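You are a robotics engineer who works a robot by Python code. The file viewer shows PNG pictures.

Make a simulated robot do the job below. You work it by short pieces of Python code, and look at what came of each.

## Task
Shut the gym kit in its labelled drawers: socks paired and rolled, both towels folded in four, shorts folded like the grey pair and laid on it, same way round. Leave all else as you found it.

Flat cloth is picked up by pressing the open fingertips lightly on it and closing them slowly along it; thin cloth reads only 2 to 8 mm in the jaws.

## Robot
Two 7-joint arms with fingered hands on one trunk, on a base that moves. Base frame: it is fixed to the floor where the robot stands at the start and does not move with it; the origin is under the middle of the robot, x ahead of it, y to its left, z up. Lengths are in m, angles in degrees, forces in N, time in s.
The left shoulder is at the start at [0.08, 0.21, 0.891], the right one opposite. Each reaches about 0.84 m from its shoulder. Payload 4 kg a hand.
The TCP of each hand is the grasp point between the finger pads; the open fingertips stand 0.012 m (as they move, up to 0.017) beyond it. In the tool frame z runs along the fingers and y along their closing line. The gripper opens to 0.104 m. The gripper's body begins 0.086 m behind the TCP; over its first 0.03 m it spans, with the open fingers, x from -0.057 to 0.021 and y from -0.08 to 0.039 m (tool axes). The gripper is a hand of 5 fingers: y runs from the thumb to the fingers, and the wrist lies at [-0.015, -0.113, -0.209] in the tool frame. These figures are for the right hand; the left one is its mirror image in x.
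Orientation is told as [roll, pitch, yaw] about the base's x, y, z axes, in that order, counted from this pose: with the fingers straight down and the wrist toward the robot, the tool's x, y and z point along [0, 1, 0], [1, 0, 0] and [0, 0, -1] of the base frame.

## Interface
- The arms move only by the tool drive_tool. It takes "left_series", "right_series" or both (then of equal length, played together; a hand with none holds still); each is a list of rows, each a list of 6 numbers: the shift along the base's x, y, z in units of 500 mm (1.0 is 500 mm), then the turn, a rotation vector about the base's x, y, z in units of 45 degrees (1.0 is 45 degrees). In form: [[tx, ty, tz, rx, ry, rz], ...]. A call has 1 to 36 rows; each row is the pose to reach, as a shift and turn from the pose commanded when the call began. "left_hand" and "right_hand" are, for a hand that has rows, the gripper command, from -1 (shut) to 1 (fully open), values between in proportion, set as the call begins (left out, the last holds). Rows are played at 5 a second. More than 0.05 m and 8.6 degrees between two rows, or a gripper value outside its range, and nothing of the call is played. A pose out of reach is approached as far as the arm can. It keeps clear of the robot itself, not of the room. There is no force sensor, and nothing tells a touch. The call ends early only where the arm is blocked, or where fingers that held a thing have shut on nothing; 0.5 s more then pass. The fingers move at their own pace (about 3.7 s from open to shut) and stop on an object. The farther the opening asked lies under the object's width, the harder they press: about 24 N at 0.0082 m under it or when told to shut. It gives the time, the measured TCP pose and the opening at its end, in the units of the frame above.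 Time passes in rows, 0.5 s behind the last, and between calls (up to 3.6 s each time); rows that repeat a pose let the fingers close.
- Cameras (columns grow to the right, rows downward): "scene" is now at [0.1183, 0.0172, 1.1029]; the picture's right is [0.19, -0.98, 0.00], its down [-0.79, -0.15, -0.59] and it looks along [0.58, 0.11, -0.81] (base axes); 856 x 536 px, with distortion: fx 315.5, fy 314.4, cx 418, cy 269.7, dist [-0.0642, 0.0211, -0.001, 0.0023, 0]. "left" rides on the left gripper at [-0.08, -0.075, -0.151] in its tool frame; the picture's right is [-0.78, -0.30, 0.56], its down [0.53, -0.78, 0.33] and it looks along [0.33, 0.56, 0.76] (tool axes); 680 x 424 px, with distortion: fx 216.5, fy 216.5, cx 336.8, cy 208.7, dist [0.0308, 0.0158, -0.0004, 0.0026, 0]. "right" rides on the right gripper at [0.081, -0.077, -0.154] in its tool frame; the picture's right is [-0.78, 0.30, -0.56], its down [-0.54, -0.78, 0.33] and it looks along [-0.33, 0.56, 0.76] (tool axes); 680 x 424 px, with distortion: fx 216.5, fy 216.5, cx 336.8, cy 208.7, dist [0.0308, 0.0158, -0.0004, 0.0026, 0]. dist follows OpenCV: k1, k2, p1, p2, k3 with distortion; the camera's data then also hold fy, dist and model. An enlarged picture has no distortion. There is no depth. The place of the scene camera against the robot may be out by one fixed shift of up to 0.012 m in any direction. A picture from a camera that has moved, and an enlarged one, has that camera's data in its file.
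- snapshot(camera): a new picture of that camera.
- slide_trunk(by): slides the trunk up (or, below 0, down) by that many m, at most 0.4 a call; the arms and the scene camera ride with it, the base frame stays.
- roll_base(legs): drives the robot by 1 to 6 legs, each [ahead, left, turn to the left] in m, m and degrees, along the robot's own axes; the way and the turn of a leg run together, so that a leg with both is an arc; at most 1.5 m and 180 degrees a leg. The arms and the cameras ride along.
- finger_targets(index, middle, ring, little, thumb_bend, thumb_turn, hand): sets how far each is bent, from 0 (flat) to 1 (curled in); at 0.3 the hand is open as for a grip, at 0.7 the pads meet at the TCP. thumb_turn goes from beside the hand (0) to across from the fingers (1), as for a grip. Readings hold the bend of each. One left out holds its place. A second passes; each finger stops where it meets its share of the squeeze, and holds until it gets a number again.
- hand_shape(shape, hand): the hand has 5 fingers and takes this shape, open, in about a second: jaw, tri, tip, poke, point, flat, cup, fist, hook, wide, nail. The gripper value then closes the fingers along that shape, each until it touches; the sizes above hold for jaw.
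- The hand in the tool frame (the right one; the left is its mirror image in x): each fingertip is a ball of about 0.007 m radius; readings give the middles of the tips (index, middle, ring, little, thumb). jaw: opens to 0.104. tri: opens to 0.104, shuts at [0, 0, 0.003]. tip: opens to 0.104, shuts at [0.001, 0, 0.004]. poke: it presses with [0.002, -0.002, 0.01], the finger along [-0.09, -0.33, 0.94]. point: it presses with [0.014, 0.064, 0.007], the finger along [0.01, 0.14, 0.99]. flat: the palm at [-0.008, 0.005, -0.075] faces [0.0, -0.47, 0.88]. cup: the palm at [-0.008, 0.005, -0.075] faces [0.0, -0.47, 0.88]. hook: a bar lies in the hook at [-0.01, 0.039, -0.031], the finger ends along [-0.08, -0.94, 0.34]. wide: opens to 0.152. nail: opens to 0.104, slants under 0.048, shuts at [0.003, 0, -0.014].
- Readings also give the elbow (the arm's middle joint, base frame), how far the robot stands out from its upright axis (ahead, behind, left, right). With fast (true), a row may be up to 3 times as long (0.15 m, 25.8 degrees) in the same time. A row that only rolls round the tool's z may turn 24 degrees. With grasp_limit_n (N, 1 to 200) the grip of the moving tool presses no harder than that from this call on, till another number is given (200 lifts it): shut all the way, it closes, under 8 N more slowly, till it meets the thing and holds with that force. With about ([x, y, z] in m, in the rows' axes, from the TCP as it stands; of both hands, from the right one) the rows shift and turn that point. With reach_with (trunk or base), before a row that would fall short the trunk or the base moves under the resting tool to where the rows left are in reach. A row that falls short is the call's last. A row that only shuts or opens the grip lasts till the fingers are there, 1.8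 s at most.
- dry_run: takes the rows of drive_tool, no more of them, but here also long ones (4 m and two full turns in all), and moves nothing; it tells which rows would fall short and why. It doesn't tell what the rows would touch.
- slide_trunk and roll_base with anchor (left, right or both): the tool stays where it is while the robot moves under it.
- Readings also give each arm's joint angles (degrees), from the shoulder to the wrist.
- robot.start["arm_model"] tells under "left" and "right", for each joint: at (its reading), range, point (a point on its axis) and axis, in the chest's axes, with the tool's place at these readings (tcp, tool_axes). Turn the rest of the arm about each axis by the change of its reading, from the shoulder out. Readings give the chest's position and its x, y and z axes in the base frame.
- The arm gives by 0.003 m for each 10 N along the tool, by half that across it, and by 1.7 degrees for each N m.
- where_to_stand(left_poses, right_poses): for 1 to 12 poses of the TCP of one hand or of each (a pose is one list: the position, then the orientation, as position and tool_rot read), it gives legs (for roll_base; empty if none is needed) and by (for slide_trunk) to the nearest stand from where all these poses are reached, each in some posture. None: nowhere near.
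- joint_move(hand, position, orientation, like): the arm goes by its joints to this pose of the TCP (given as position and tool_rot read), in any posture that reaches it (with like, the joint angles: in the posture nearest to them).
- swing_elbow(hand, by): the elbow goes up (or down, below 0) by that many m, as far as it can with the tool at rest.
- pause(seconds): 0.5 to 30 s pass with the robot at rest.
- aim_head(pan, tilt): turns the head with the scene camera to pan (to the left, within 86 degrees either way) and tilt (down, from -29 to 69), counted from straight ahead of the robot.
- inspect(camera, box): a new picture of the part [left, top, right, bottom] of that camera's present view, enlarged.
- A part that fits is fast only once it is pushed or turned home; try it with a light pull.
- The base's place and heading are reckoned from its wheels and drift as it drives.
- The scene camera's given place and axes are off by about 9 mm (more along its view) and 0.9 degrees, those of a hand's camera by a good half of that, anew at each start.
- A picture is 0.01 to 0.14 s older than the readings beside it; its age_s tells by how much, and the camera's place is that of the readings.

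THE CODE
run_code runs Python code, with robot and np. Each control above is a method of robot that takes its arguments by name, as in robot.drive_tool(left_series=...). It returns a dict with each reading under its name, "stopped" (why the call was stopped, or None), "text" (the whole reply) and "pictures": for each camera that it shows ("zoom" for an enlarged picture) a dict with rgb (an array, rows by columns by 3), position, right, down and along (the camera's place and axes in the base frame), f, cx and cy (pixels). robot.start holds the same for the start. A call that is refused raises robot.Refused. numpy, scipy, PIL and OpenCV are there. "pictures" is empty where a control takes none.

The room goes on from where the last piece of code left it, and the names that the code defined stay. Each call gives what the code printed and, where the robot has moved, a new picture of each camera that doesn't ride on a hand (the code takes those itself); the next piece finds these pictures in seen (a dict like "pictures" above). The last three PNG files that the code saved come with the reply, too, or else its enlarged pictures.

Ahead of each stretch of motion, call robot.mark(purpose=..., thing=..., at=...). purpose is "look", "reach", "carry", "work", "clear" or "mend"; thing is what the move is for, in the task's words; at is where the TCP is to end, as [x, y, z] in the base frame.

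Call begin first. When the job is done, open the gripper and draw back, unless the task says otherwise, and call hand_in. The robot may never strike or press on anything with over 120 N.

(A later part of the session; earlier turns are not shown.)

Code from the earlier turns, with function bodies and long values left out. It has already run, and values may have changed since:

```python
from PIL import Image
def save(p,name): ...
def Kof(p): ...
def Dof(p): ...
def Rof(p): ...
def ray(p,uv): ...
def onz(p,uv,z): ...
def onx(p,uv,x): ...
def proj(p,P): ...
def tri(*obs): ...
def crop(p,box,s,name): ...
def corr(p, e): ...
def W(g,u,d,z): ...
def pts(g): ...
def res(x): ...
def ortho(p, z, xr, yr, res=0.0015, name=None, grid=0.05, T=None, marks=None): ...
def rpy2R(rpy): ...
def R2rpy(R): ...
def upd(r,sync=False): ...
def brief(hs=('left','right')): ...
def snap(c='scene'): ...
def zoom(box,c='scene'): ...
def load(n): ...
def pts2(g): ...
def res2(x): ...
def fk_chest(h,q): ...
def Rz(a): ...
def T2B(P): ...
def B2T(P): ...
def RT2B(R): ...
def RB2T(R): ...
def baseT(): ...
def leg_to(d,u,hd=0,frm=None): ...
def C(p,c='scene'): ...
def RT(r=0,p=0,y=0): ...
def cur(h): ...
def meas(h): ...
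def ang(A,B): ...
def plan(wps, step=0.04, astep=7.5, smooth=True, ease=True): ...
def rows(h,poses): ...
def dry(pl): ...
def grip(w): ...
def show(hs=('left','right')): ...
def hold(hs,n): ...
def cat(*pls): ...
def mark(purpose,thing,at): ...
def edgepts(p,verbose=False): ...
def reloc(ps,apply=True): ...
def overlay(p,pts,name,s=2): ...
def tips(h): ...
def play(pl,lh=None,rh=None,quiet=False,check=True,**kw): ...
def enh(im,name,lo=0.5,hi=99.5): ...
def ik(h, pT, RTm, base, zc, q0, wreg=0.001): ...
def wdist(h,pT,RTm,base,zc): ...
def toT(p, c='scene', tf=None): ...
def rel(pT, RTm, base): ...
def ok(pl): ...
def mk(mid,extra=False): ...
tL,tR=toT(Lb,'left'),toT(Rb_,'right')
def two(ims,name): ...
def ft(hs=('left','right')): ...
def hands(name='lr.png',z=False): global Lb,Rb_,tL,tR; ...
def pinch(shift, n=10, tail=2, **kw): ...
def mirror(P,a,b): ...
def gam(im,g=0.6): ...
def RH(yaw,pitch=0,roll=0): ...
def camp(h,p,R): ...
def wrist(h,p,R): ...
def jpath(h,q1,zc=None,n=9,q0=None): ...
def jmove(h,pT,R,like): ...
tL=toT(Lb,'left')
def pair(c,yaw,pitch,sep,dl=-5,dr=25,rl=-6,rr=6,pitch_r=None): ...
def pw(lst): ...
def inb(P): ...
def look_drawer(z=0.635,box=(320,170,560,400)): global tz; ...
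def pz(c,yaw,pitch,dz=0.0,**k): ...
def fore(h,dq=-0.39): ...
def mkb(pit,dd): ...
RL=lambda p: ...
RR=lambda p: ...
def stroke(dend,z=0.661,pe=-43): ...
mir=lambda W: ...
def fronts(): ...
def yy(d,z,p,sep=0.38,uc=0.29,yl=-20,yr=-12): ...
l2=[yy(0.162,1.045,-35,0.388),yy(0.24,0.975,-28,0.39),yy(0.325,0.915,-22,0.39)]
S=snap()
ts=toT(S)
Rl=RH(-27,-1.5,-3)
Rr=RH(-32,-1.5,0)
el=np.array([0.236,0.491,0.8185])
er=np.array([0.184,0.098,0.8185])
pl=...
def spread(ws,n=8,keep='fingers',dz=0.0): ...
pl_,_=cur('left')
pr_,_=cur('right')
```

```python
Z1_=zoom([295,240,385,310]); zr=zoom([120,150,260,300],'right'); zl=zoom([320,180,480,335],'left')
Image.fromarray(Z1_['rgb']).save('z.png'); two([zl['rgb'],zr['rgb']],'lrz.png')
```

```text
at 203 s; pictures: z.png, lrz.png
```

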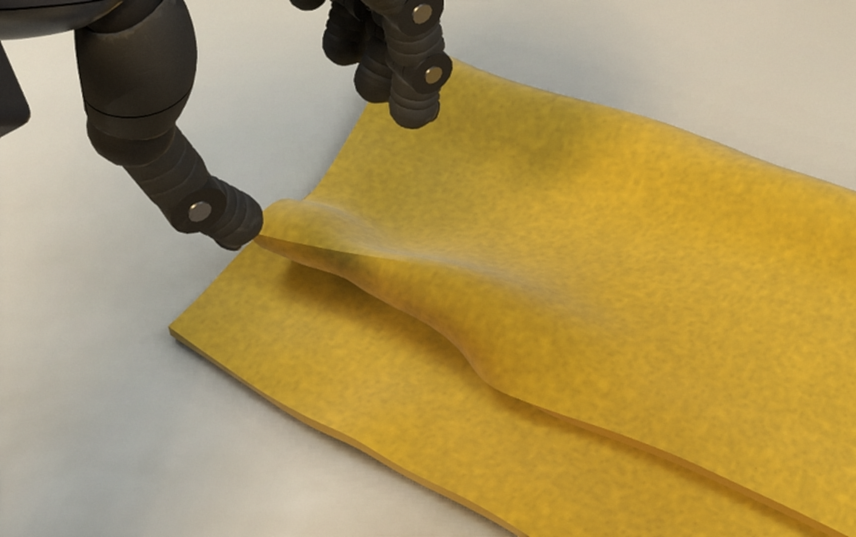

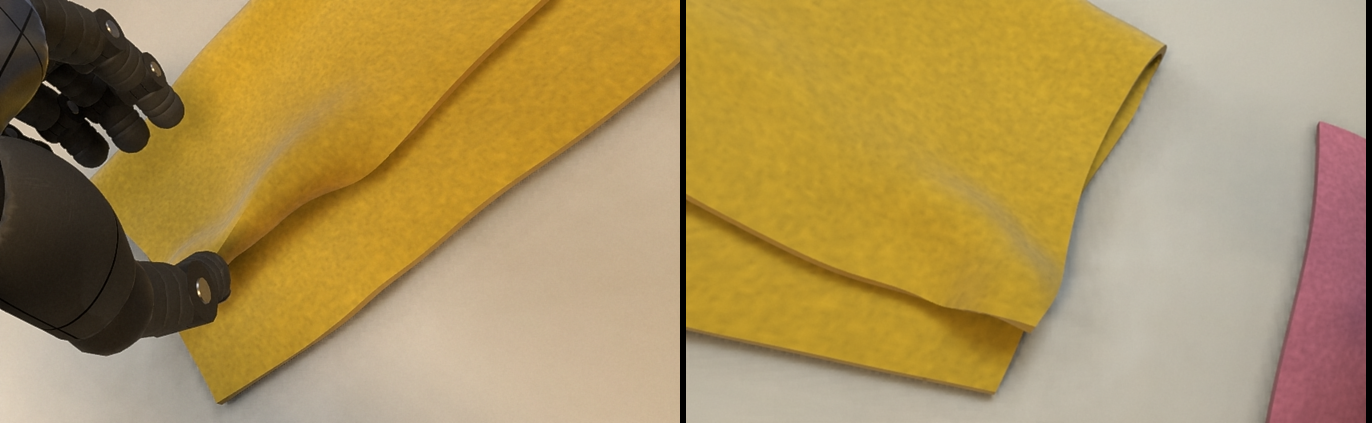

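```python
Rl=RH(-8,6,-2); Rr=RH(-8,6,2)
al=np.array([0.192,0.385,0.8208]); ar=np.array([0.172,0.205,0.8208])
print(camp('left',al,Rl),camp('right',ar,Rr))
Rl=RH(-16,6,-2); Rr=RH(0,6,2); al=np.array([0.193,0.39,0.8208]); ar=np.array([0.173,0.20,0.8208])
print(camp('left',al,Rl),camp('right',ar,Rr))
pl=plan({'left':[(al+[0,0.01,0.03],Rl),(al,Rl,0.01)],'right':[(ar+[0,-0.02,0.035],Rr),(ar,Rr,0.01)]}); print(ok(pl))
mark('mend','yellow towel',al+[-0.04,0,0])
play(pl); ft(); hands()
```

```text
[0.1228 0.3193 0.9826] [0.1237 0.2882 0.9826]
[0.1153 0.3346 0.9826] [0.1136 0.2756 0.9826]
11 rows: every row is in reach
MSG ["left joints allow a turn about the tool's z of: [150.0, -100.0]", "right joints allow a turn about the tool's z of: [70.0, -140.0]"]
left t 205.7 T [0.1927 0.39   0.8215] [ -2.1   5.8 -16.3] err mm [-0.3  0.   0.7] w 0.0452 q [67.7, 36.7, -57.9, 91.8, 44.3, -80.9, -17.6] elbowT [-0.167  0.431  0.923] chest z 1.1698
right t 205.7 T [0.173  0.1998 0.8214] [2.  5.9 0.1] err mm [ 0.  -0.2  0.6] w 0.0425 q [-44.4, 37.9, -5.8, 72.1, -18.5, -87.5, 47.5] elbowT [-0.096 -0.036  0.921] chest z 1.1698
left tips [[0.2191, 0.3759, 0.8146], [0.223, 0.3927, 0.8143], [0.2298, 0.4072, 0.818], [0.2381, 0.4222, 0.8285], [0.163, 0.3986, 0.8219]] bend [0.52, 0.53, 0.52, 0.52, 0.52, 1.0]
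right tips [[0.2014, 0.2058, 0.8143], [0.2, 0.1897, 0.8147], [0.2011, 0.1734, 0.8166], [0.2045, 0.1554, 0.8291], [0.1434, 0.2003, 0.8209]] bend [0.54, 0.54, 0.54, 0.54, 0.53, 1.0]
at 206 s; pictures: scene, lr.png
```

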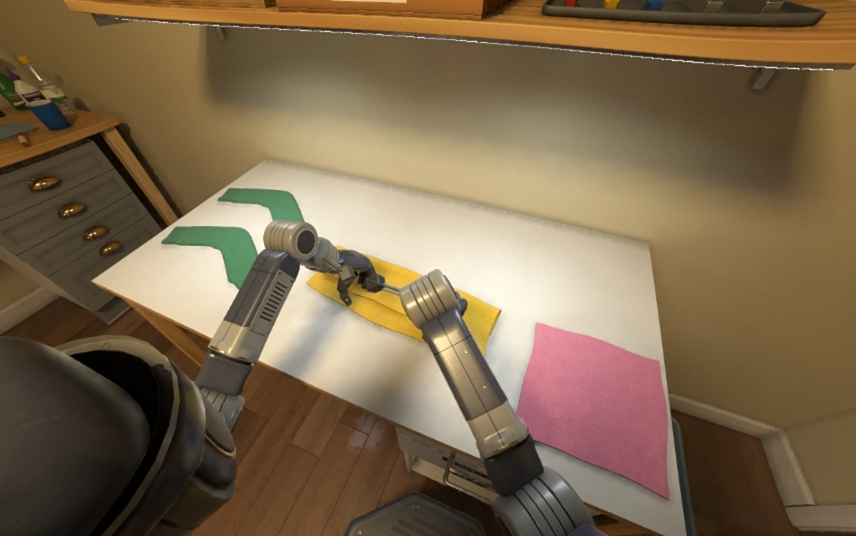

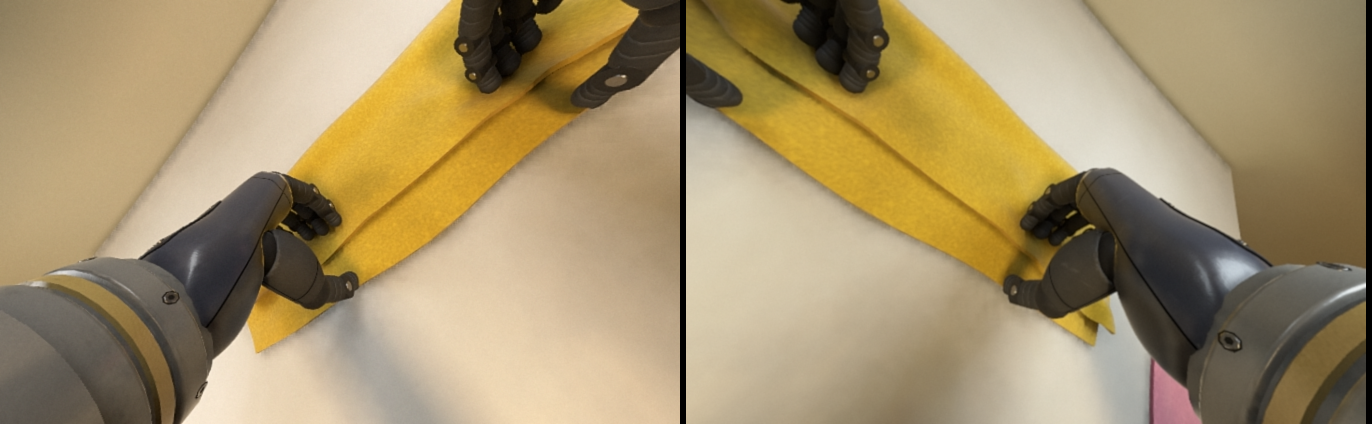

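```python
play(plan({'left':[(al+[-0.036,0.003,0],Rl)],'right':[(ar+[-0.036,0.003,0],Rr)]},step=0.008)); hands()
ortho(toT(snap()),0.807,(0.0,0.45),(-0.05,0.65),res=0.0007,name='o.png');
```

```text
MSG ["left joints allow a turn about the tool's z of: [160.0, -90.0]", "right joints allow a turn about the tool's z of: [90.0, -150.0]"]
left t 207.4 T [0.1574 0.3934 0.8208] [ -2.    5.8 -16.3] err mm [0.4 0.4 0. ] w 0.0465 q [75.8, 32.0, -60.6, 98.5, 43.3, -83.9, -20.4] elbowT [-0.196  0.418  0.91 ] chest z 1.1699
right t 207.4 T [0.1373 0.2026 0.8209] [2.  5.8 0.1] err mm [ 0.3 -0.4  0.1] w 0.0426 q [-47.3, 34.2, -7.0, 77.9, -19.8, -90.9, 50.4] elbowT [-0.112 -0.042  0.911] chest z 1.1699
at 207 s; pictures: scene, lr.png, o.png
```

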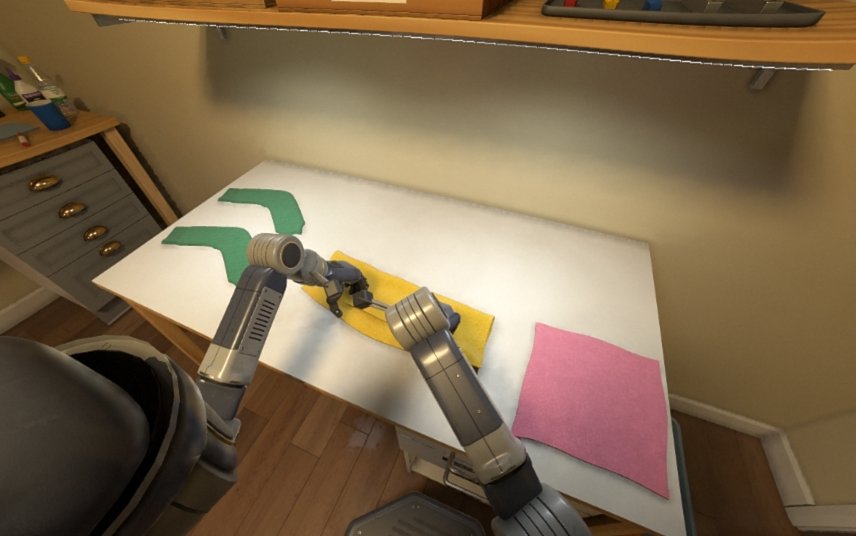

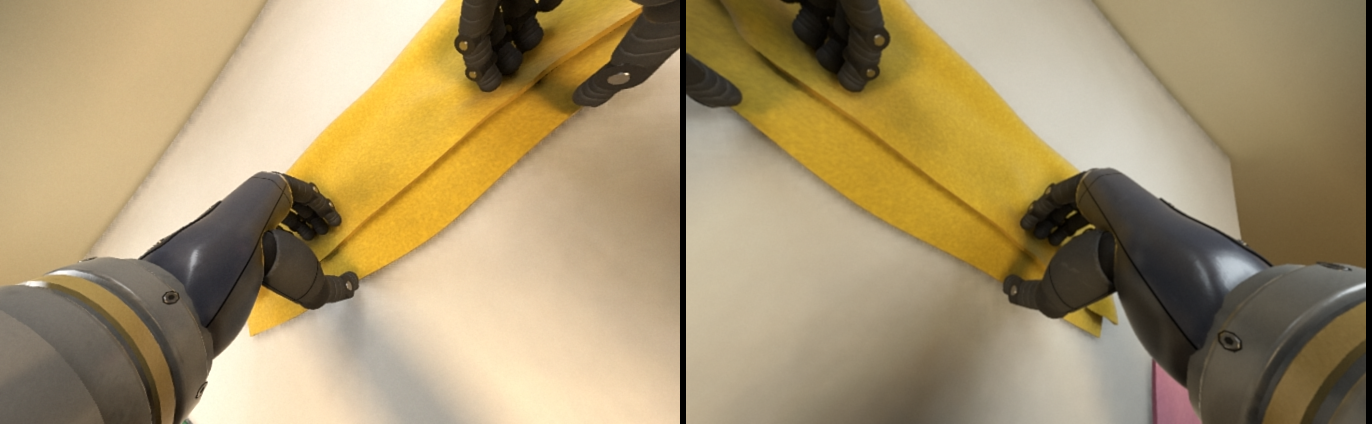

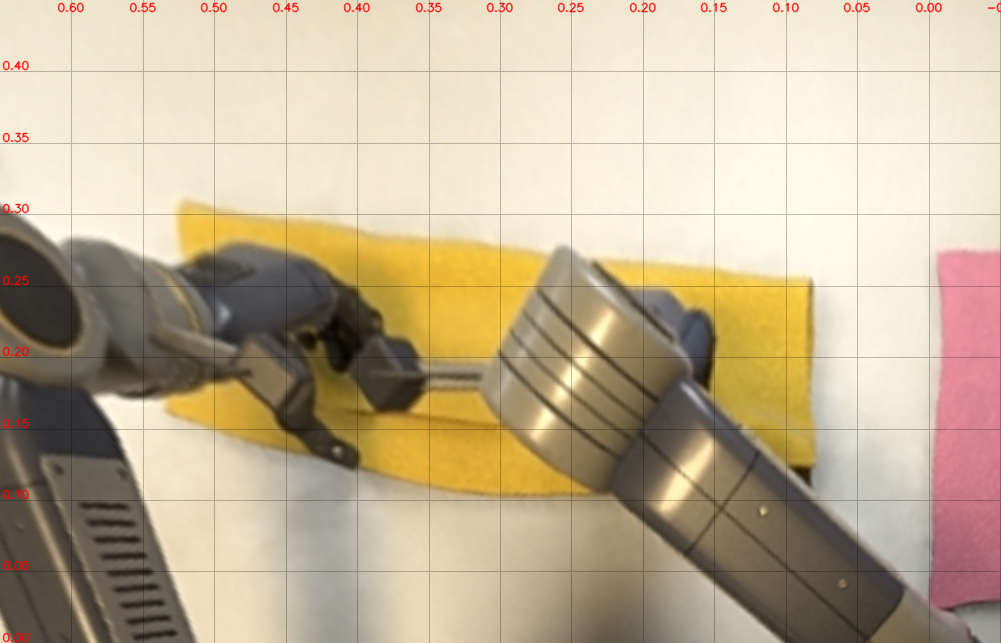

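```python
for uv in [(330,262),(400,195),(480,125),(540,75)]: print(onz(tL,uv,0.809).round(3),end=' ')
print()
for uv in [(100,75),(200,150),(300,225),(345,262)]: print(onz(tR,uv,0.809).round(3),end=' ')
print()
Rl=RH(-14,-4.5,-2); Rr=RH(-2,-4.5,2)
al=np.array([0.173,0.39,0.8163]); ar=np.array([0.153,0.20,0.8163]); print(camp('left',al,Rl),camp('right',ar,Rr))
pl_,_=cur('left'); pr_,_=cur('right')
pl=plan({'left':[(pl_+[0.003,0,0.006],RH(-15,2,-2),0.004),(al+[0,0,0.006],Rl,0.008),(al,Rl,0.004)],'right':[(pr_+[0.003,0,0.006],RH(-1,2,2),0.004),(ar+[0,0,0.006],Rr,0.008),(ar,Rr,0.004)]},astep=4)
play(pl); ft(); hands(z=True)
```

```text
[0.154 0.409 0.809] [0.15  0.317 0.809] [0.143 0.235 0.809] [0.138 0.188 0.809] 
[0.159 0.399 0.809] [0.151 0.332 0.809] [0.14  0.238 0.809] [0.132 0.184 0.809] 
[0.0696 0.3388 0.9646] [0.0678 0.2787 0.9646]
MSG ["left joints allow a turn about the tool's z of: [170.0, -110.0]", "right joints allow a turn about the tool's z of: [100.0, -170.0]"]
left t 209.1 T [0.173  0.3905 0.8172] [ -1.8  -4.4 -13.9] err mm [0.  0.5 0.9] w 0.0458 q [80.6, 24.0, -60.1, 100.2, 42.4, -74.7, -26.5] elbowT [-0.215  0.382  0.892] chest z 1.1699
right t 209.1 T [0.1529 0.1994 0.817 ] [ 1.9 -4.7 -2. ] err mm [-0.1 -0.6  0.7] w 0.043 q [-47.6, 30.2, -10.4, 79.0, -29.0, -84.4, 56.6] elbowT [-0.124 -0.056  0.901] chest z 1.1699
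left tips [[0.2006, 0.3772, 0.8159], [0.205, 0.3935, 0.8154], [0.2095, 0.4092, 0.8193], [0.2153, 0.425, 0.8304], [0.1434, 0.3978, 0.8121]] bend [0.52, 0.53, 0.52, 0.52, 0.52, 1.0]
right tips [[0.1823, 0.2043, 0.8153], [0.1802, 0.1883, 0.8154], [0.1804, 0.172, 0.8175], [0.1807, 0.1539, 0.8304], [0.1239, 0.2009, 0.811]] bend [0.54, 0.54, 0.54, 0.54, 0.53, 1.0]
at 209 s; pictures: scene, lr.png, lrz.png
```

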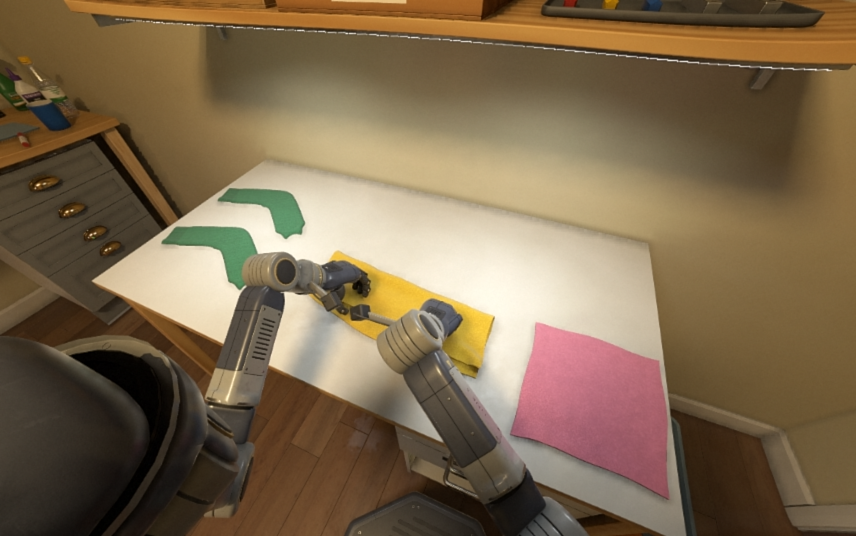

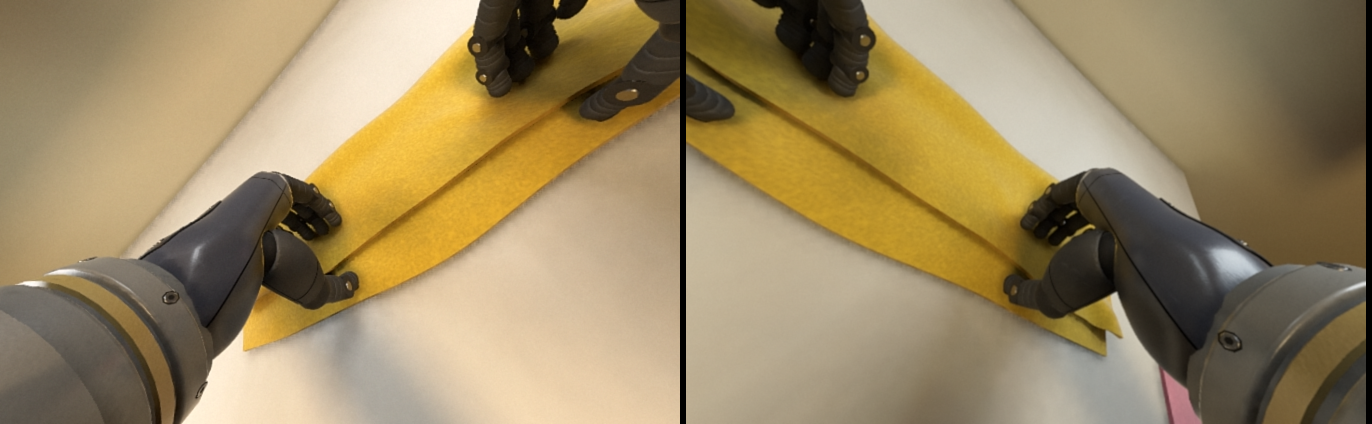

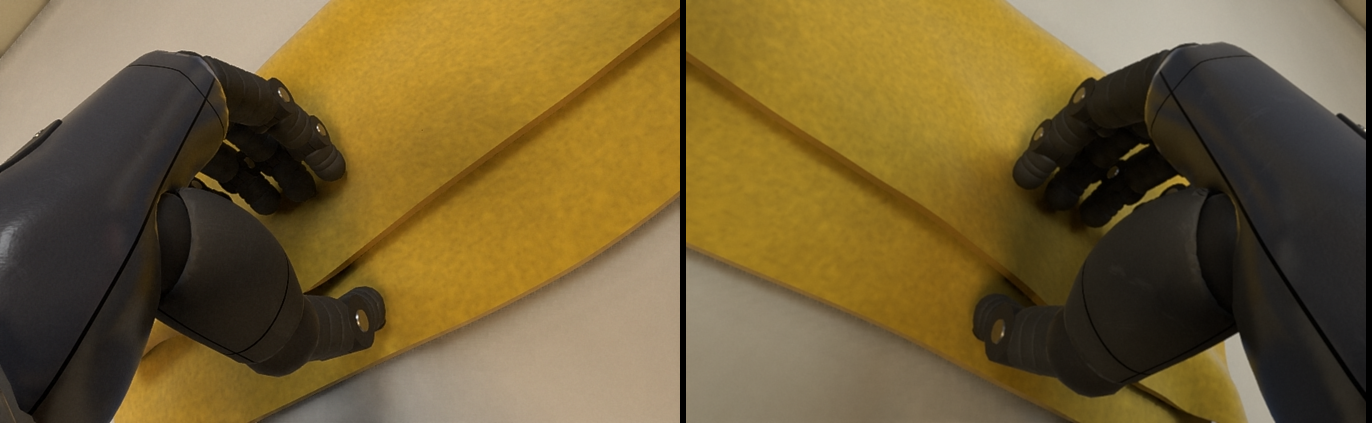

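```python
n=8; Rr=RH(-2,-3.5,2); Rl=RH(-14,-4,-2)
pl={'left':[(al+(Rl[:,1]*0.021+[0,0,0.0003])*min(1,(i+1)/n),Rl) for i in range(n+2)],'right':[(ar+(Rr[:,1]*0.02+[0,0,0.0005])*min(1,(i+1)/n),Rr) for i in range(n+2)]}
play(pl,lh=0,rh=0); ft(); hands('lr0.png')
pl_,_=cur('left'); pr_,_=cur('right')
play(plan({'left':[(pl_+[0.003,0,0.028],None)],'right':[(pr_+[0.003,0,0.028],None)]},step=0.012)); hands(z=True)
```

```text
MSG ["left joints allow a turn about the tool's z of: [170.0, -110.0]", "right joints allow a turn about the tool's z of: [80.0, -160.0]"]
left t 211.5 T [0.1927 0.3838 0.8191] [ -2.2  -4.  -13.9] err mm [-0.6 -1.1  1. ] w 0.0 q [75.0, 27.6, -59.0, 97.0, 42.8, -73.0, -22.6] elbowT [-0.199  0.397  0.899] chest z 1.1698
right t 211.5 T [0.1727 0.1996 0.8185] [ 2.1 -3.6 -2. ] err mm [-0.3  0.3  0.5] w 0.0 q [-45.9, 33.0, -9.3, 75.6, -27.1, -83.0, 54.5] elbowT [-0.113 -0.05   0.908] chest z 1.1698
left tips [[0.195, 0.3786, 0.8161], [0.199, 0.393, 0.815], [0.1997, 0.4106, 0.8177], [0.2042, 0.4259, 0.8295], [0.1803, 0.3867, 0.8143]] bend [0.68, 0.71, 0.72, 0.72, 0.7, 1.0]
right tips [[0.1758, 0.2067, 0.8152], [0.1761, 0.1888, 0.8147], [0.1718, 0.1727, 0.8161], [0.1722, 0.1562, 0.8299], [0.1584, 0.2009, 0.8141]] bend [0.69, 0.71, 0.72, 0.72, 0.66, 1.0]
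MSG ["left joints allow a turn about the tool's z of: [170.0, -100.0]", "right joints allow a turn about the tool's z of: [90.0, -160.0]"]
left t 212.8 T [0.1961 0.3847 0.8458] [ -2.2  -3.9 -13.9] err mm [-0.2 -0.3 -0.3] w 0.0 q [73.7, 31.9, -58.5, 99.0, 44.8, -75.7, -18.4] elbowT [-0.191  0.416  0.91 ] chest z 1.1704
right t 212.8 T [0.1757 0.199  0.8454] [ 1.9 -3.5 -2. ] err mm [-0.2 -0.3 -0.6] w 0.0 q [-45.7, 35.3, -9.0, 77.7, -26.6, -86.7, 52.1] elbowT [-0.105 -0.043  0.914] chest z 1.1704
at 213 s; pictures: scene, lr0.png, lr.png, lrz.png
```

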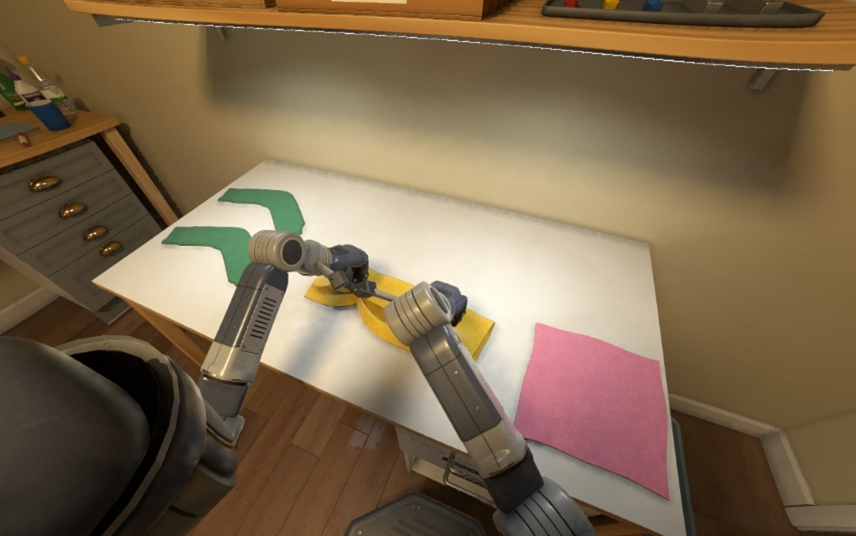

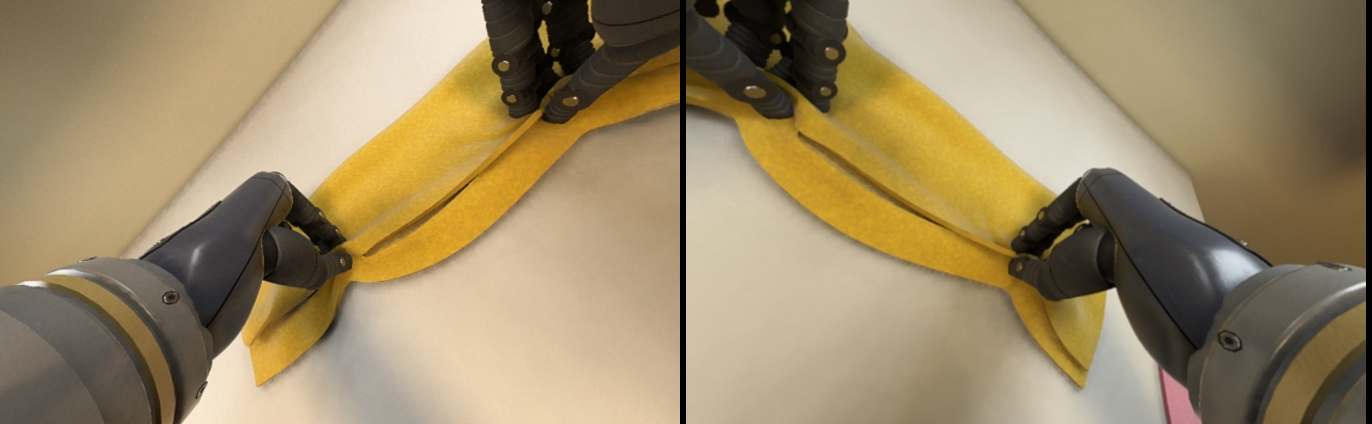

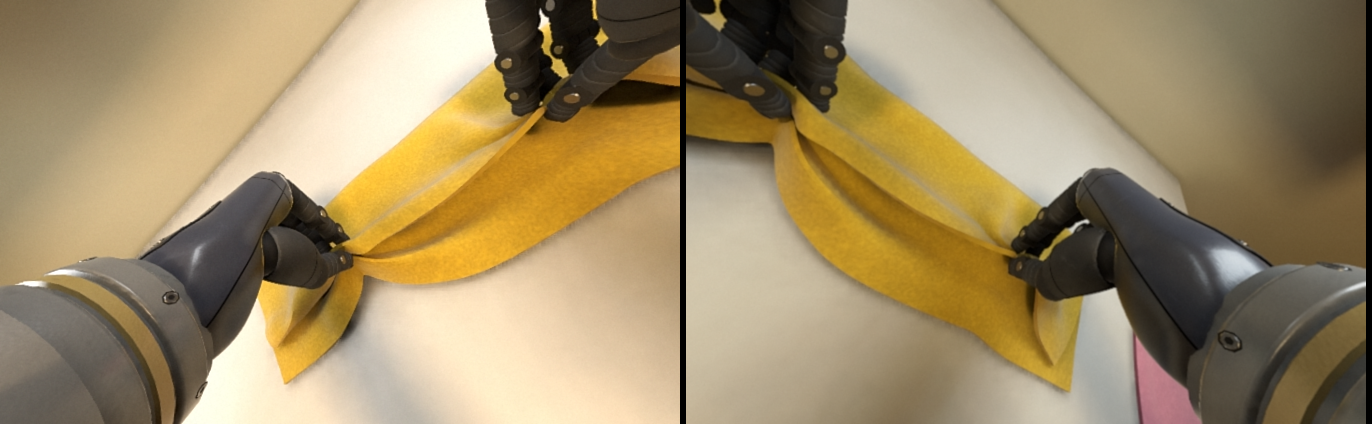

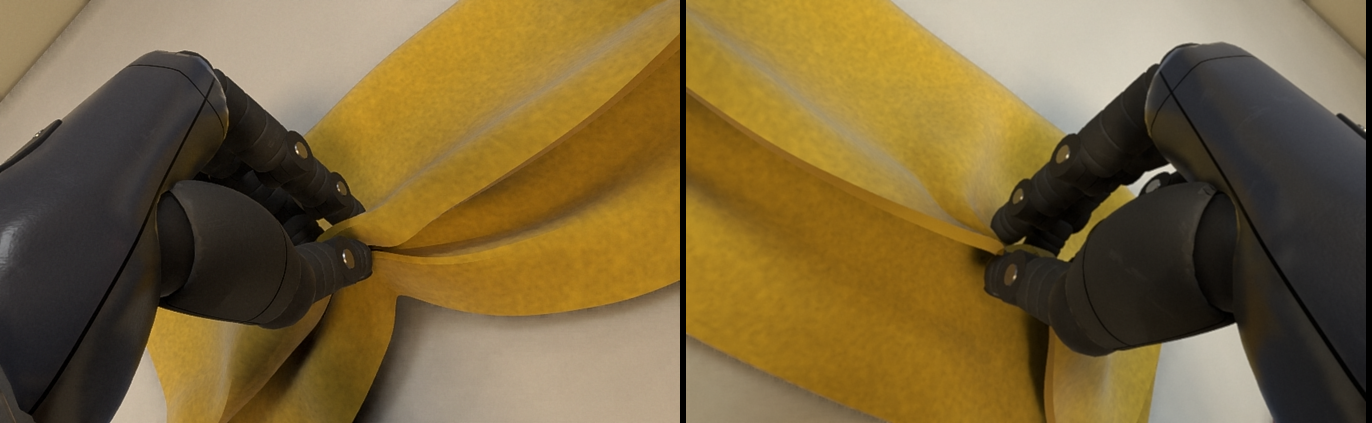

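```python
pl_,Rl=cur('left')
play(plan({'left':[(pl_+[-0.012,0.002,-0.008],RH(-14,-10,-2))]},step=0.003,ease=False),lh=0.028); ft(['left']); hands(z=True)
ortho(toT(snap()),0.807,(0.0,0.45),(-0.05,0.65),res=0.0007,name='o.png');
```

```text
MSG ["left joints allow a turn about the tool's z of: [170.0, -110.0]"]
left t 214.5 T [0.1844 0.3876 0.8384] [ -1.7 -10.1 -14. ] err mm [0.1 0.7 0.3] w 0.0293 q [81.6, 23.4, -59.4, 102.1, 45.4, -71.7, -27.9] elbowT [-0.218  0.378  0.891] chest z 1.1705
left tips [[0.204, 0.3766, 0.8387], [0.2088, 0.3929, 0.8376], [0.2125, 0.4082, 0.8404], [0.2158, 0.4247, 0.8529], [0.1642, 0.3931, 0.832]] bend [0.6, 0.59, 0.59, 0.59, 0.59, 1.0]
at 215 s; pictures: scene, lr.png, lrz.png, o.png
```

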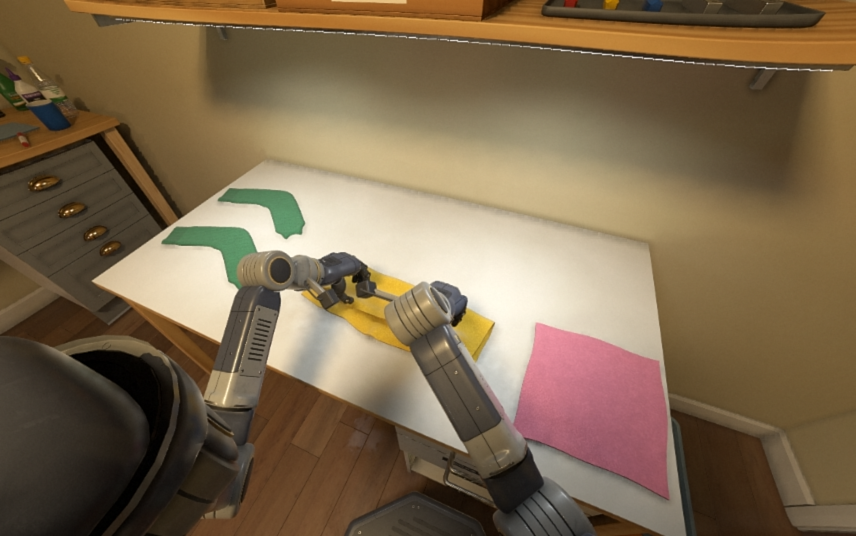

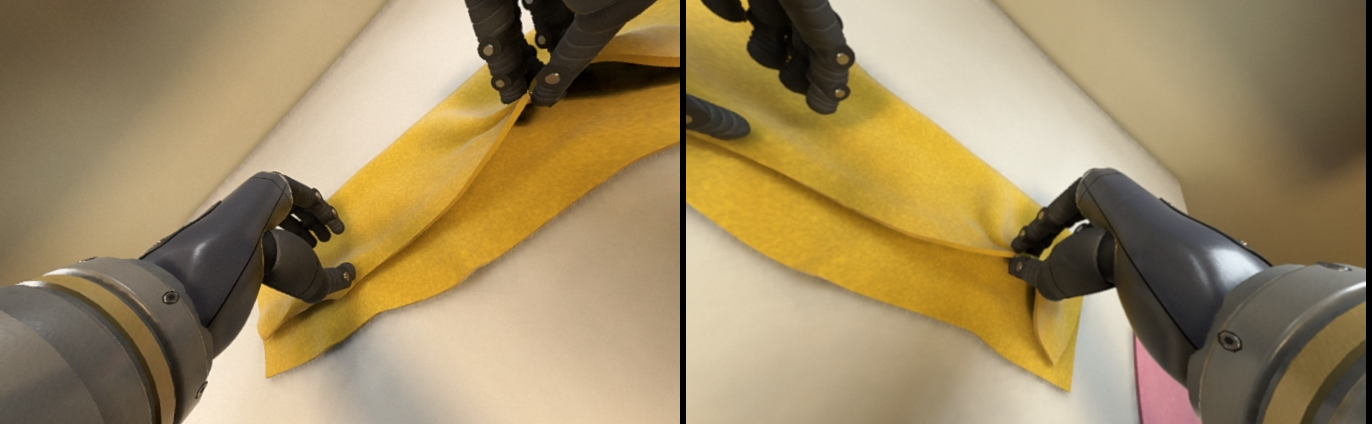

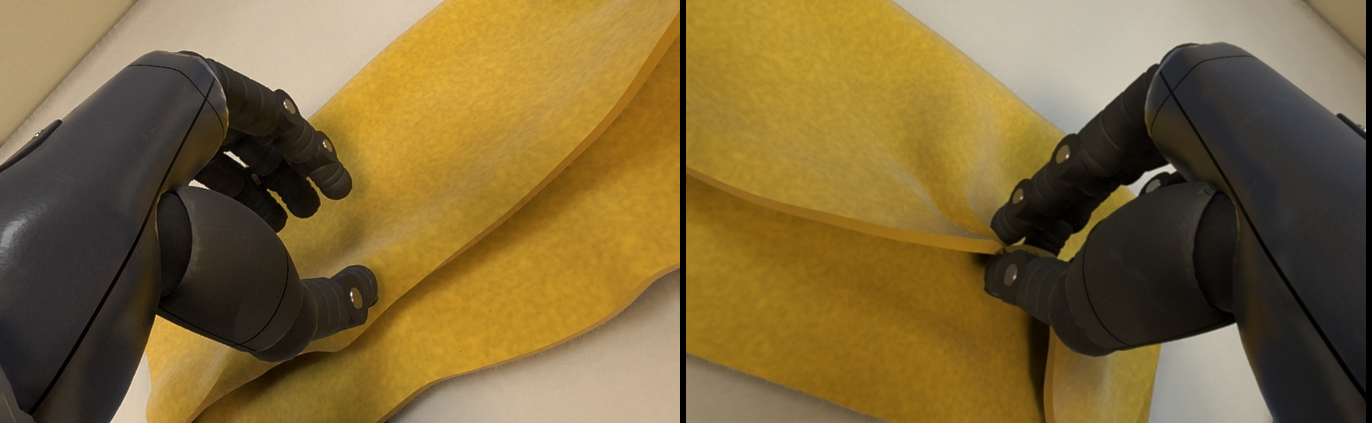

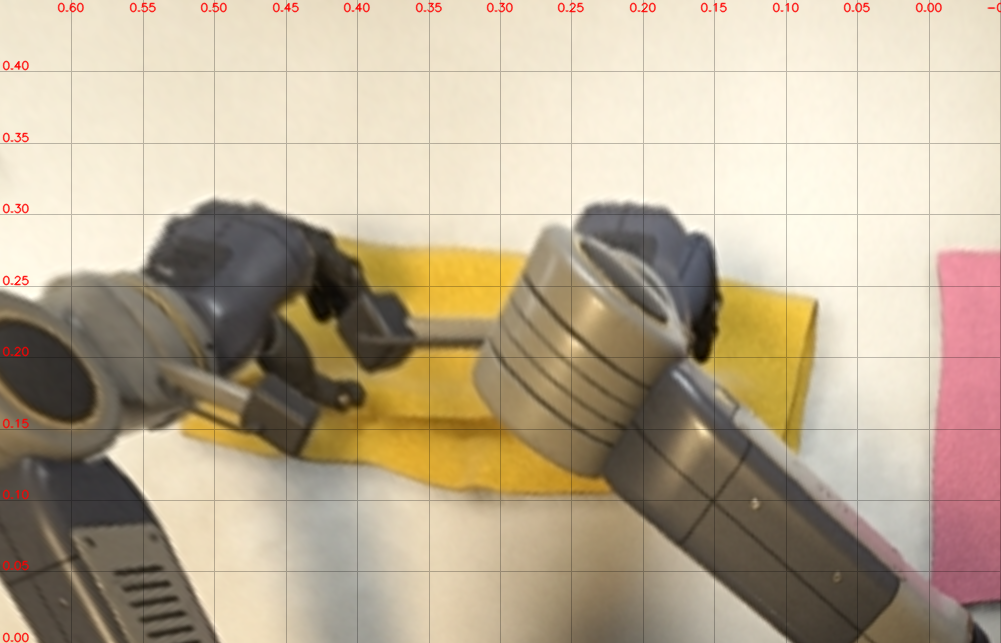

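```python
for uv in [(335,300),(362,287),(430,225)]: print(onz(tL,uv,0.812).round(3),end=' ')
print('| low',[onz(tL,uv,0.803).round(3) for uv in [(266,378),(380,311),(465,280),(600,188)]],[onz(tR,uv,0.803).round(3) for uv in [(130,277),(285,330),(384,391)]])
Rl=RH(-14,-3,-2); al=np.array([0.165,0.39,0.8168])
play(plan({'left':[(al+[0,0,0.009],Rl,0.01),(al,Rl,0.004)]},astep=4),lh=0.036); ft(['left'])
n=6; Rl2=RH(-14,3,-2)
pl={'left':[(al+(Rl[:,1]*0.016+[0,0,0.0012])*min(1,(i+1)/n),RH(-14,-3+6*min(1,(i+1)/n),-2)) for i in range(n+2)]}
play(pl,lh=0); ft(['left'])
pl_,_=cur('left')
play(plan({'left':[(pl_+[0.003,0,0.027],RH(-14,-4,-2))]},step=0.012)); hands(z=True)
```

```text
[0.156 0.42  0.812] [0.149 0.391 0.812] [0.152 0.311 0.812] | low [array([0.148, 0.527, 0.803]), array([0.127, 0.391, 0.803]), array([0.107, 0.323, 0.803]), array([0.104, 0.225, 0.803])] [array([0.108, 0.314, 0.803]), array([0.108, 0.204, 0.803]), array([0.092, 0.093, 0.803])]
MSG ["left joints allow a turn about the tool's z of: [170.0, -110.0]"]
left t 216.0 T [0.1649 0.3907 0.8173] [ -1.9  -3.1 -14. ] err mm [-0.1  0.7  0.5] w 0.036 q [81.6, 23.7, -60.6, 101.3, 41.9, -76.6, -26.3] elbowT [-0.217  0.38   0.892] chest z 1.1705
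left tips [[0.1864, 0.3786, 0.8147], [0.1921, 0.3945, 0.8146], [0.1961, 0.4109, 0.8166], [0.2007, 0.4262, 0.8288], [0.1399, 0.397, 0.8125]] bend [0.57, 0.56, 0.56, 0.56, 0.56, 1.0]
MSG ["left joints allow a turn about the tool's z of: [160.0, -100.0]"]
left t 218.0 T [0.1806 0.3867 0.8194] [ -2.1   3.2 -14. ] err mm [0.1 0.6 0.6] w 0.0 q [72.3, 31.8, -59.4, 96.5, 41.7, -79.6, -17.8] elbowT [-0.187  0.415  0.91 ] chest z 1.1705
left tips [[0.1814, 0.379, 0.8157], [0.1865, 0.3962, 0.8138], [0.1875, 0.4128, 0.8184], [0.1936, 0.4285, 0.8303], [0.1666, 0.3891, 0.8148]] bend [0.69, 0.7, 0.72, 0.72, 0.7, 1.0]
MSG ["left joints allow a turn about the tool's z of: [170.0, -100.0]"]
left t 219.2 T [0.1827 0.3869 0.8453] [ -2.3  -3.9 -14.1] err mm [-0.8  0.8 -0.5] w 0.0 q [76.6, 29.8, -58.8, 101.1, 44.8, -77.2, -20.4] elbowT [-0.201  0.407  0.905] chest z 1.1705
at 219 s; pictures: scene, lr.png, lrz.png
```

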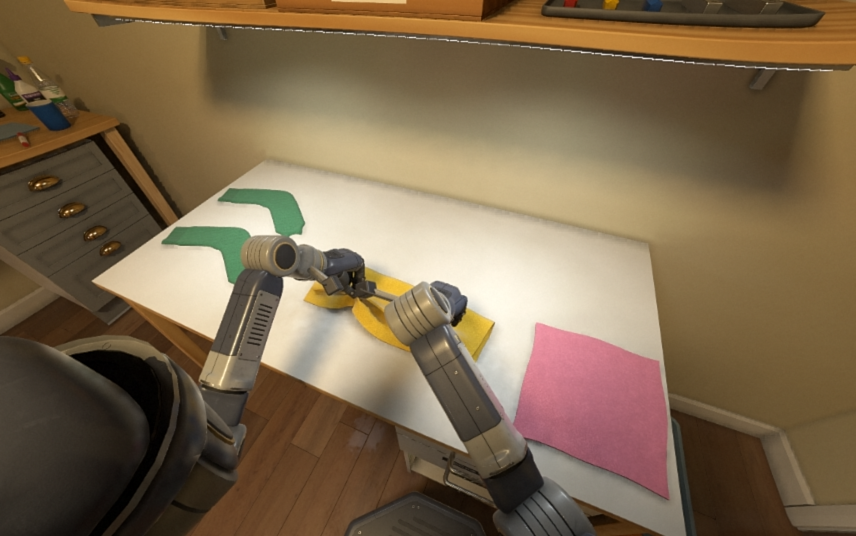

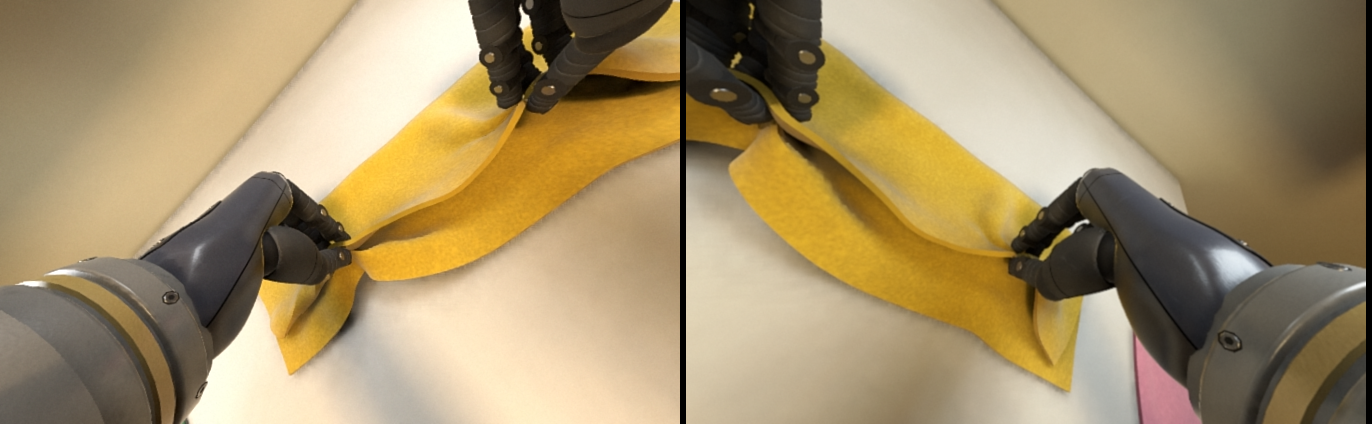

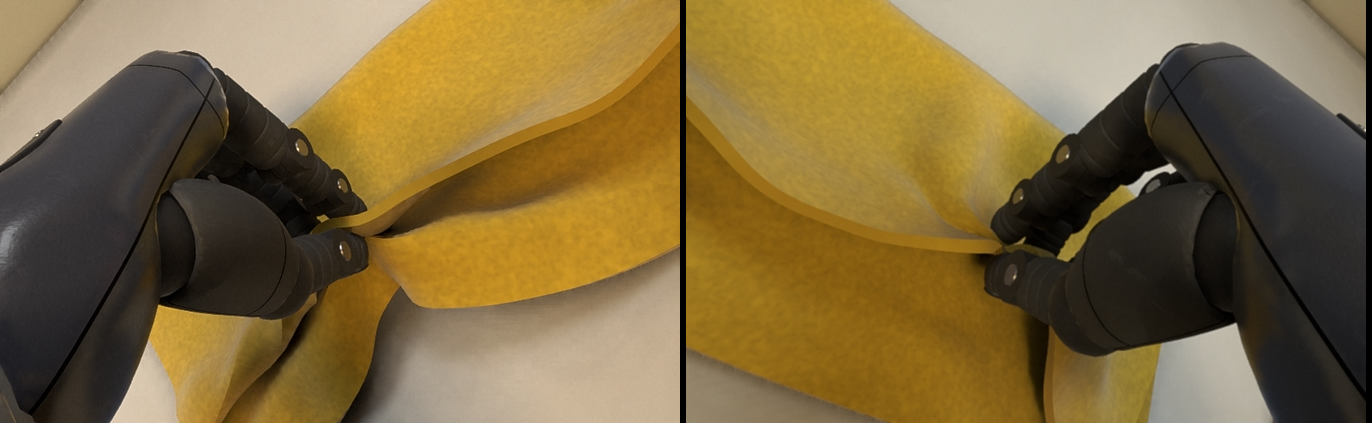

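```python
print(cur('left'), cur('right'))
brief()
```

```text
(array([0.1835, 0.3861, 0.8458]), array([[ 0.2441,  0.9679,  0.0592],
       [ 0.9691, -0.2413, -0.0507],
       [-0.0348,  0.0698, -0.997 ]])) (array([0.176 , 0.1993, 0.846 ]), array([[ 0.0327,  0.9975,  0.0622],
       [ 0.9989, -0.0348,  0.0327],
       [ 0.0348,  0.061 , -0.9975]]))
t 219.2 stopped None base [0.2156, 0.1023, 10.6] chest [0.2187, 0.1033, 1.1705]
  left [0.6257, 0.5154, 0.8453] [-2.3, -3.9, -3.2] w 0.0 q [76.6, 29.8, -58.8, 101.1, 44.8, -77.2, -20.4] elbow [0.245, 0.463, 0.905]
  right [0.6542, 0.3296, 0.8454] [1.9, -3.6, 8.9] w 0.0 q [-45.8, 35.3, -9.1, 77.7, -26.6, -86.7, 52.1] elbow [0.424, 0.039, 0.914]
at 219 s; pictures: none, as the robot has not moved
```

```python
S=snap(); tS=toT(S); Image.fromarray(S['rgb']).resize((1712,1072),Image.LANCZOS).save('s.png')
hands('lr.png')
ortho(tS,0.805,(-0.05,0.45),(-0.3,0.7),0.001,'o.png');
```

```text
at 219 s; pictures: s.png, lr.png, o.png
```

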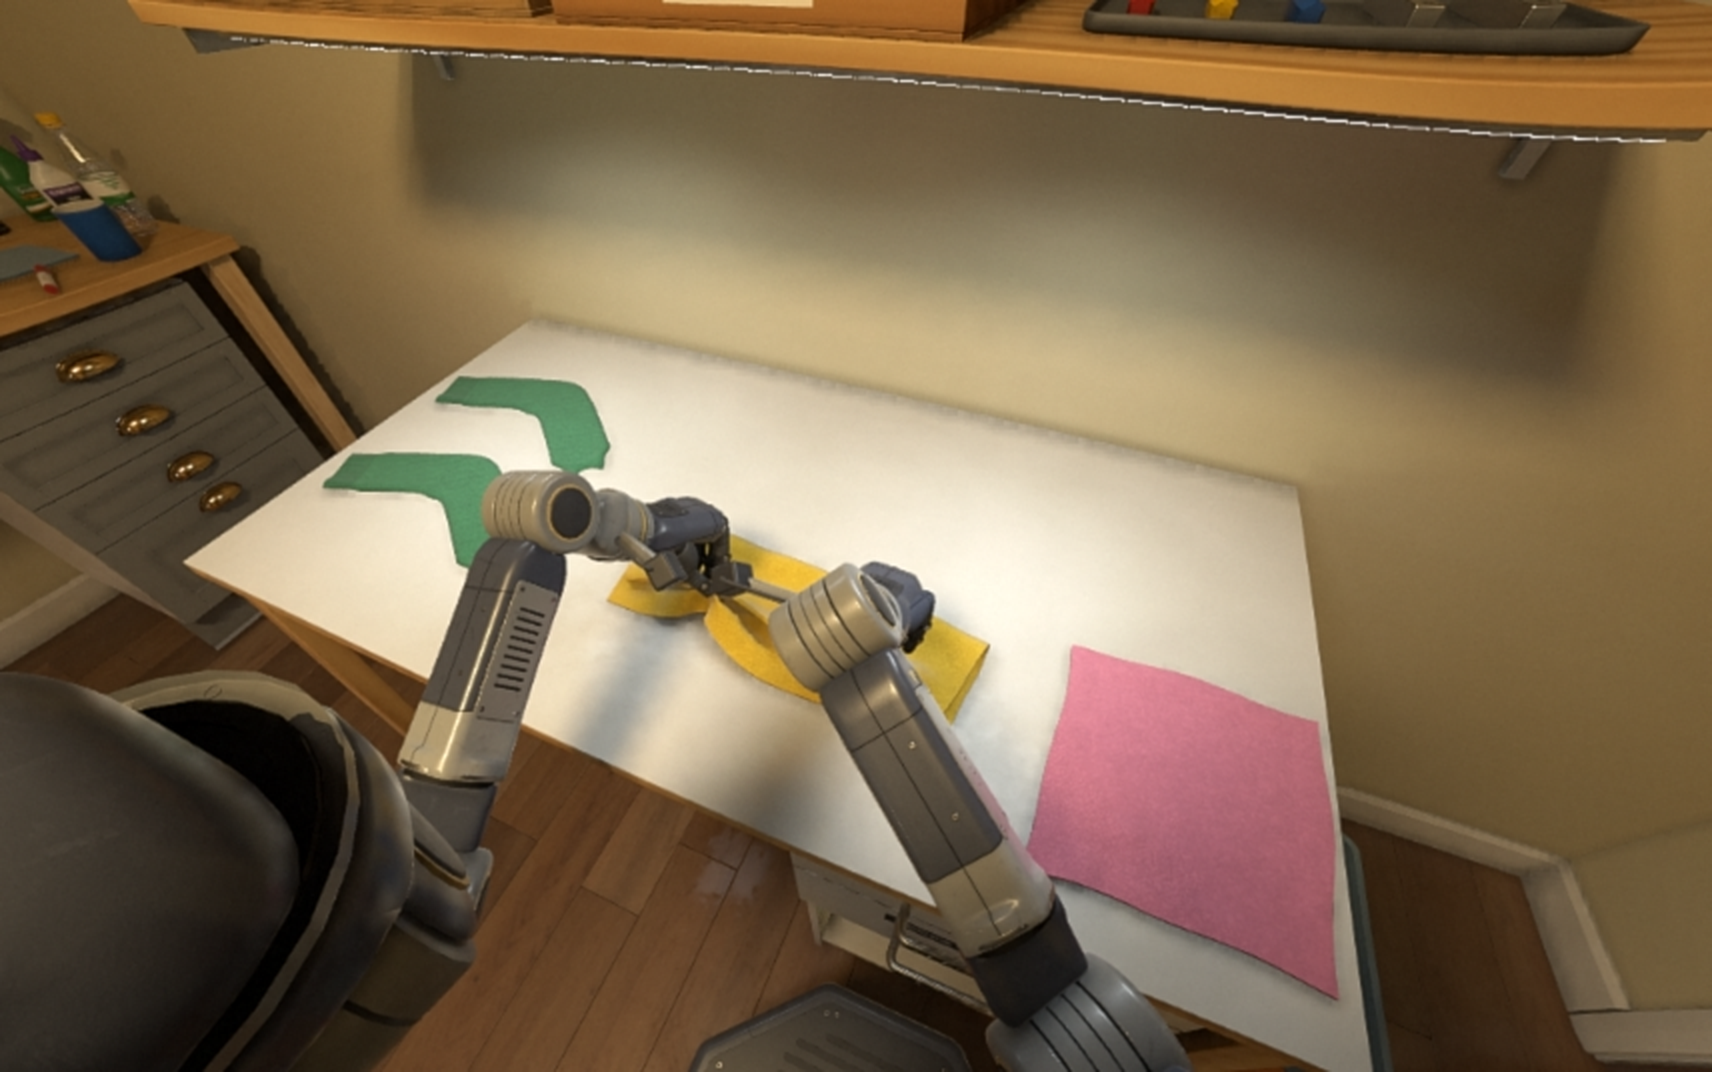

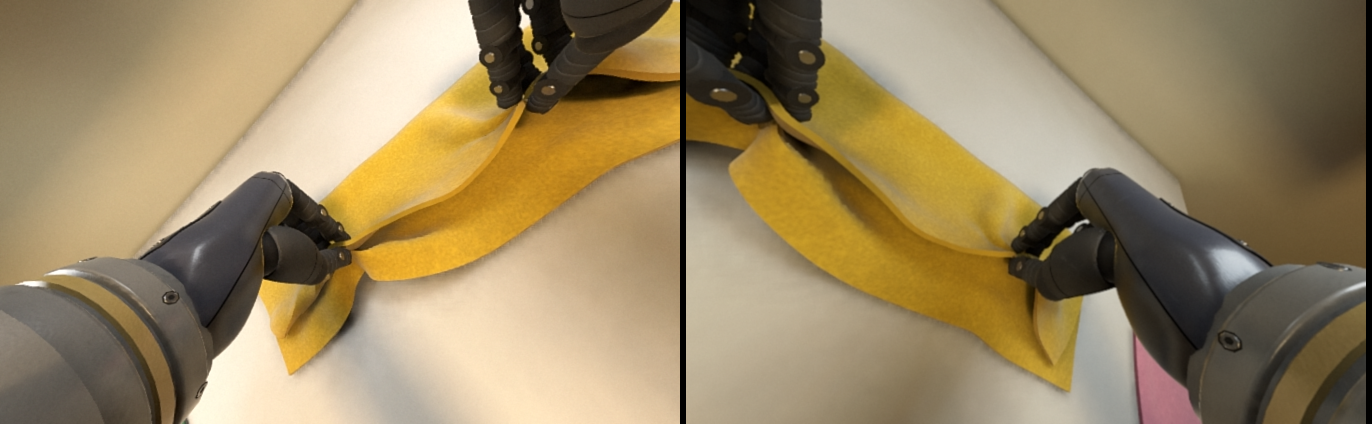

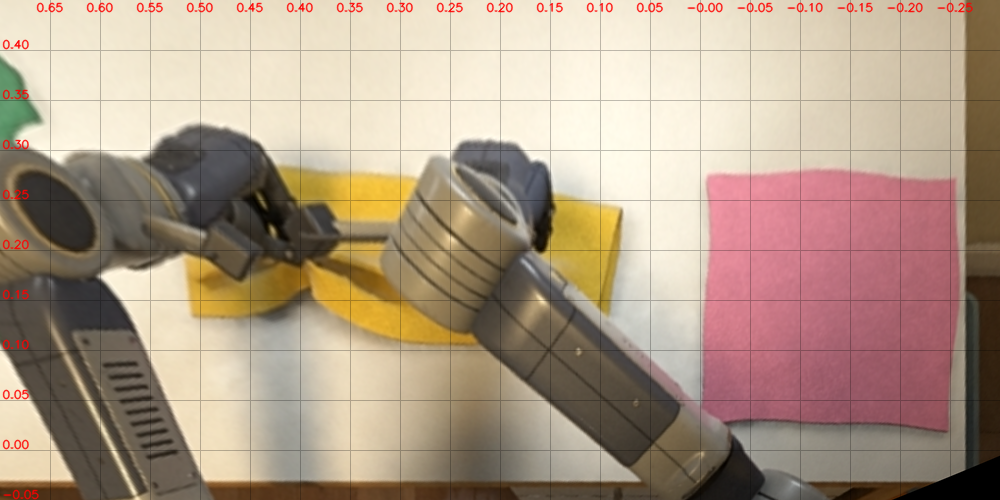

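```python
mark('clear','yellow towel',[0.17,0.42,0.89])
p,R=cur('left')
pl={'left':[(p+np.array([-0.016,0.002,-0.006])*min(1,(i+1)/5),R) for i in range(7)]}
play(pl,lh=0.032)
hands('lr.png',True)
```

```text
MSG ["left joints allow a turn about the tool's z of: [170.0, -100.0]"]
left t 220.7 T [0.1677 0.3886 0.8393] [ -2.3  -3.9 -14. ] err mm [ 0.2  0.5 -0.5] w 0.0322 q [80.3, 26.5, -59.6, 103.1, 44.0, -78.3, -23.2] elbowT [-0.212  0.393  0.898] chest z 1.1705
at 221 s; pictures: scene, lr.png, lrz.png
```

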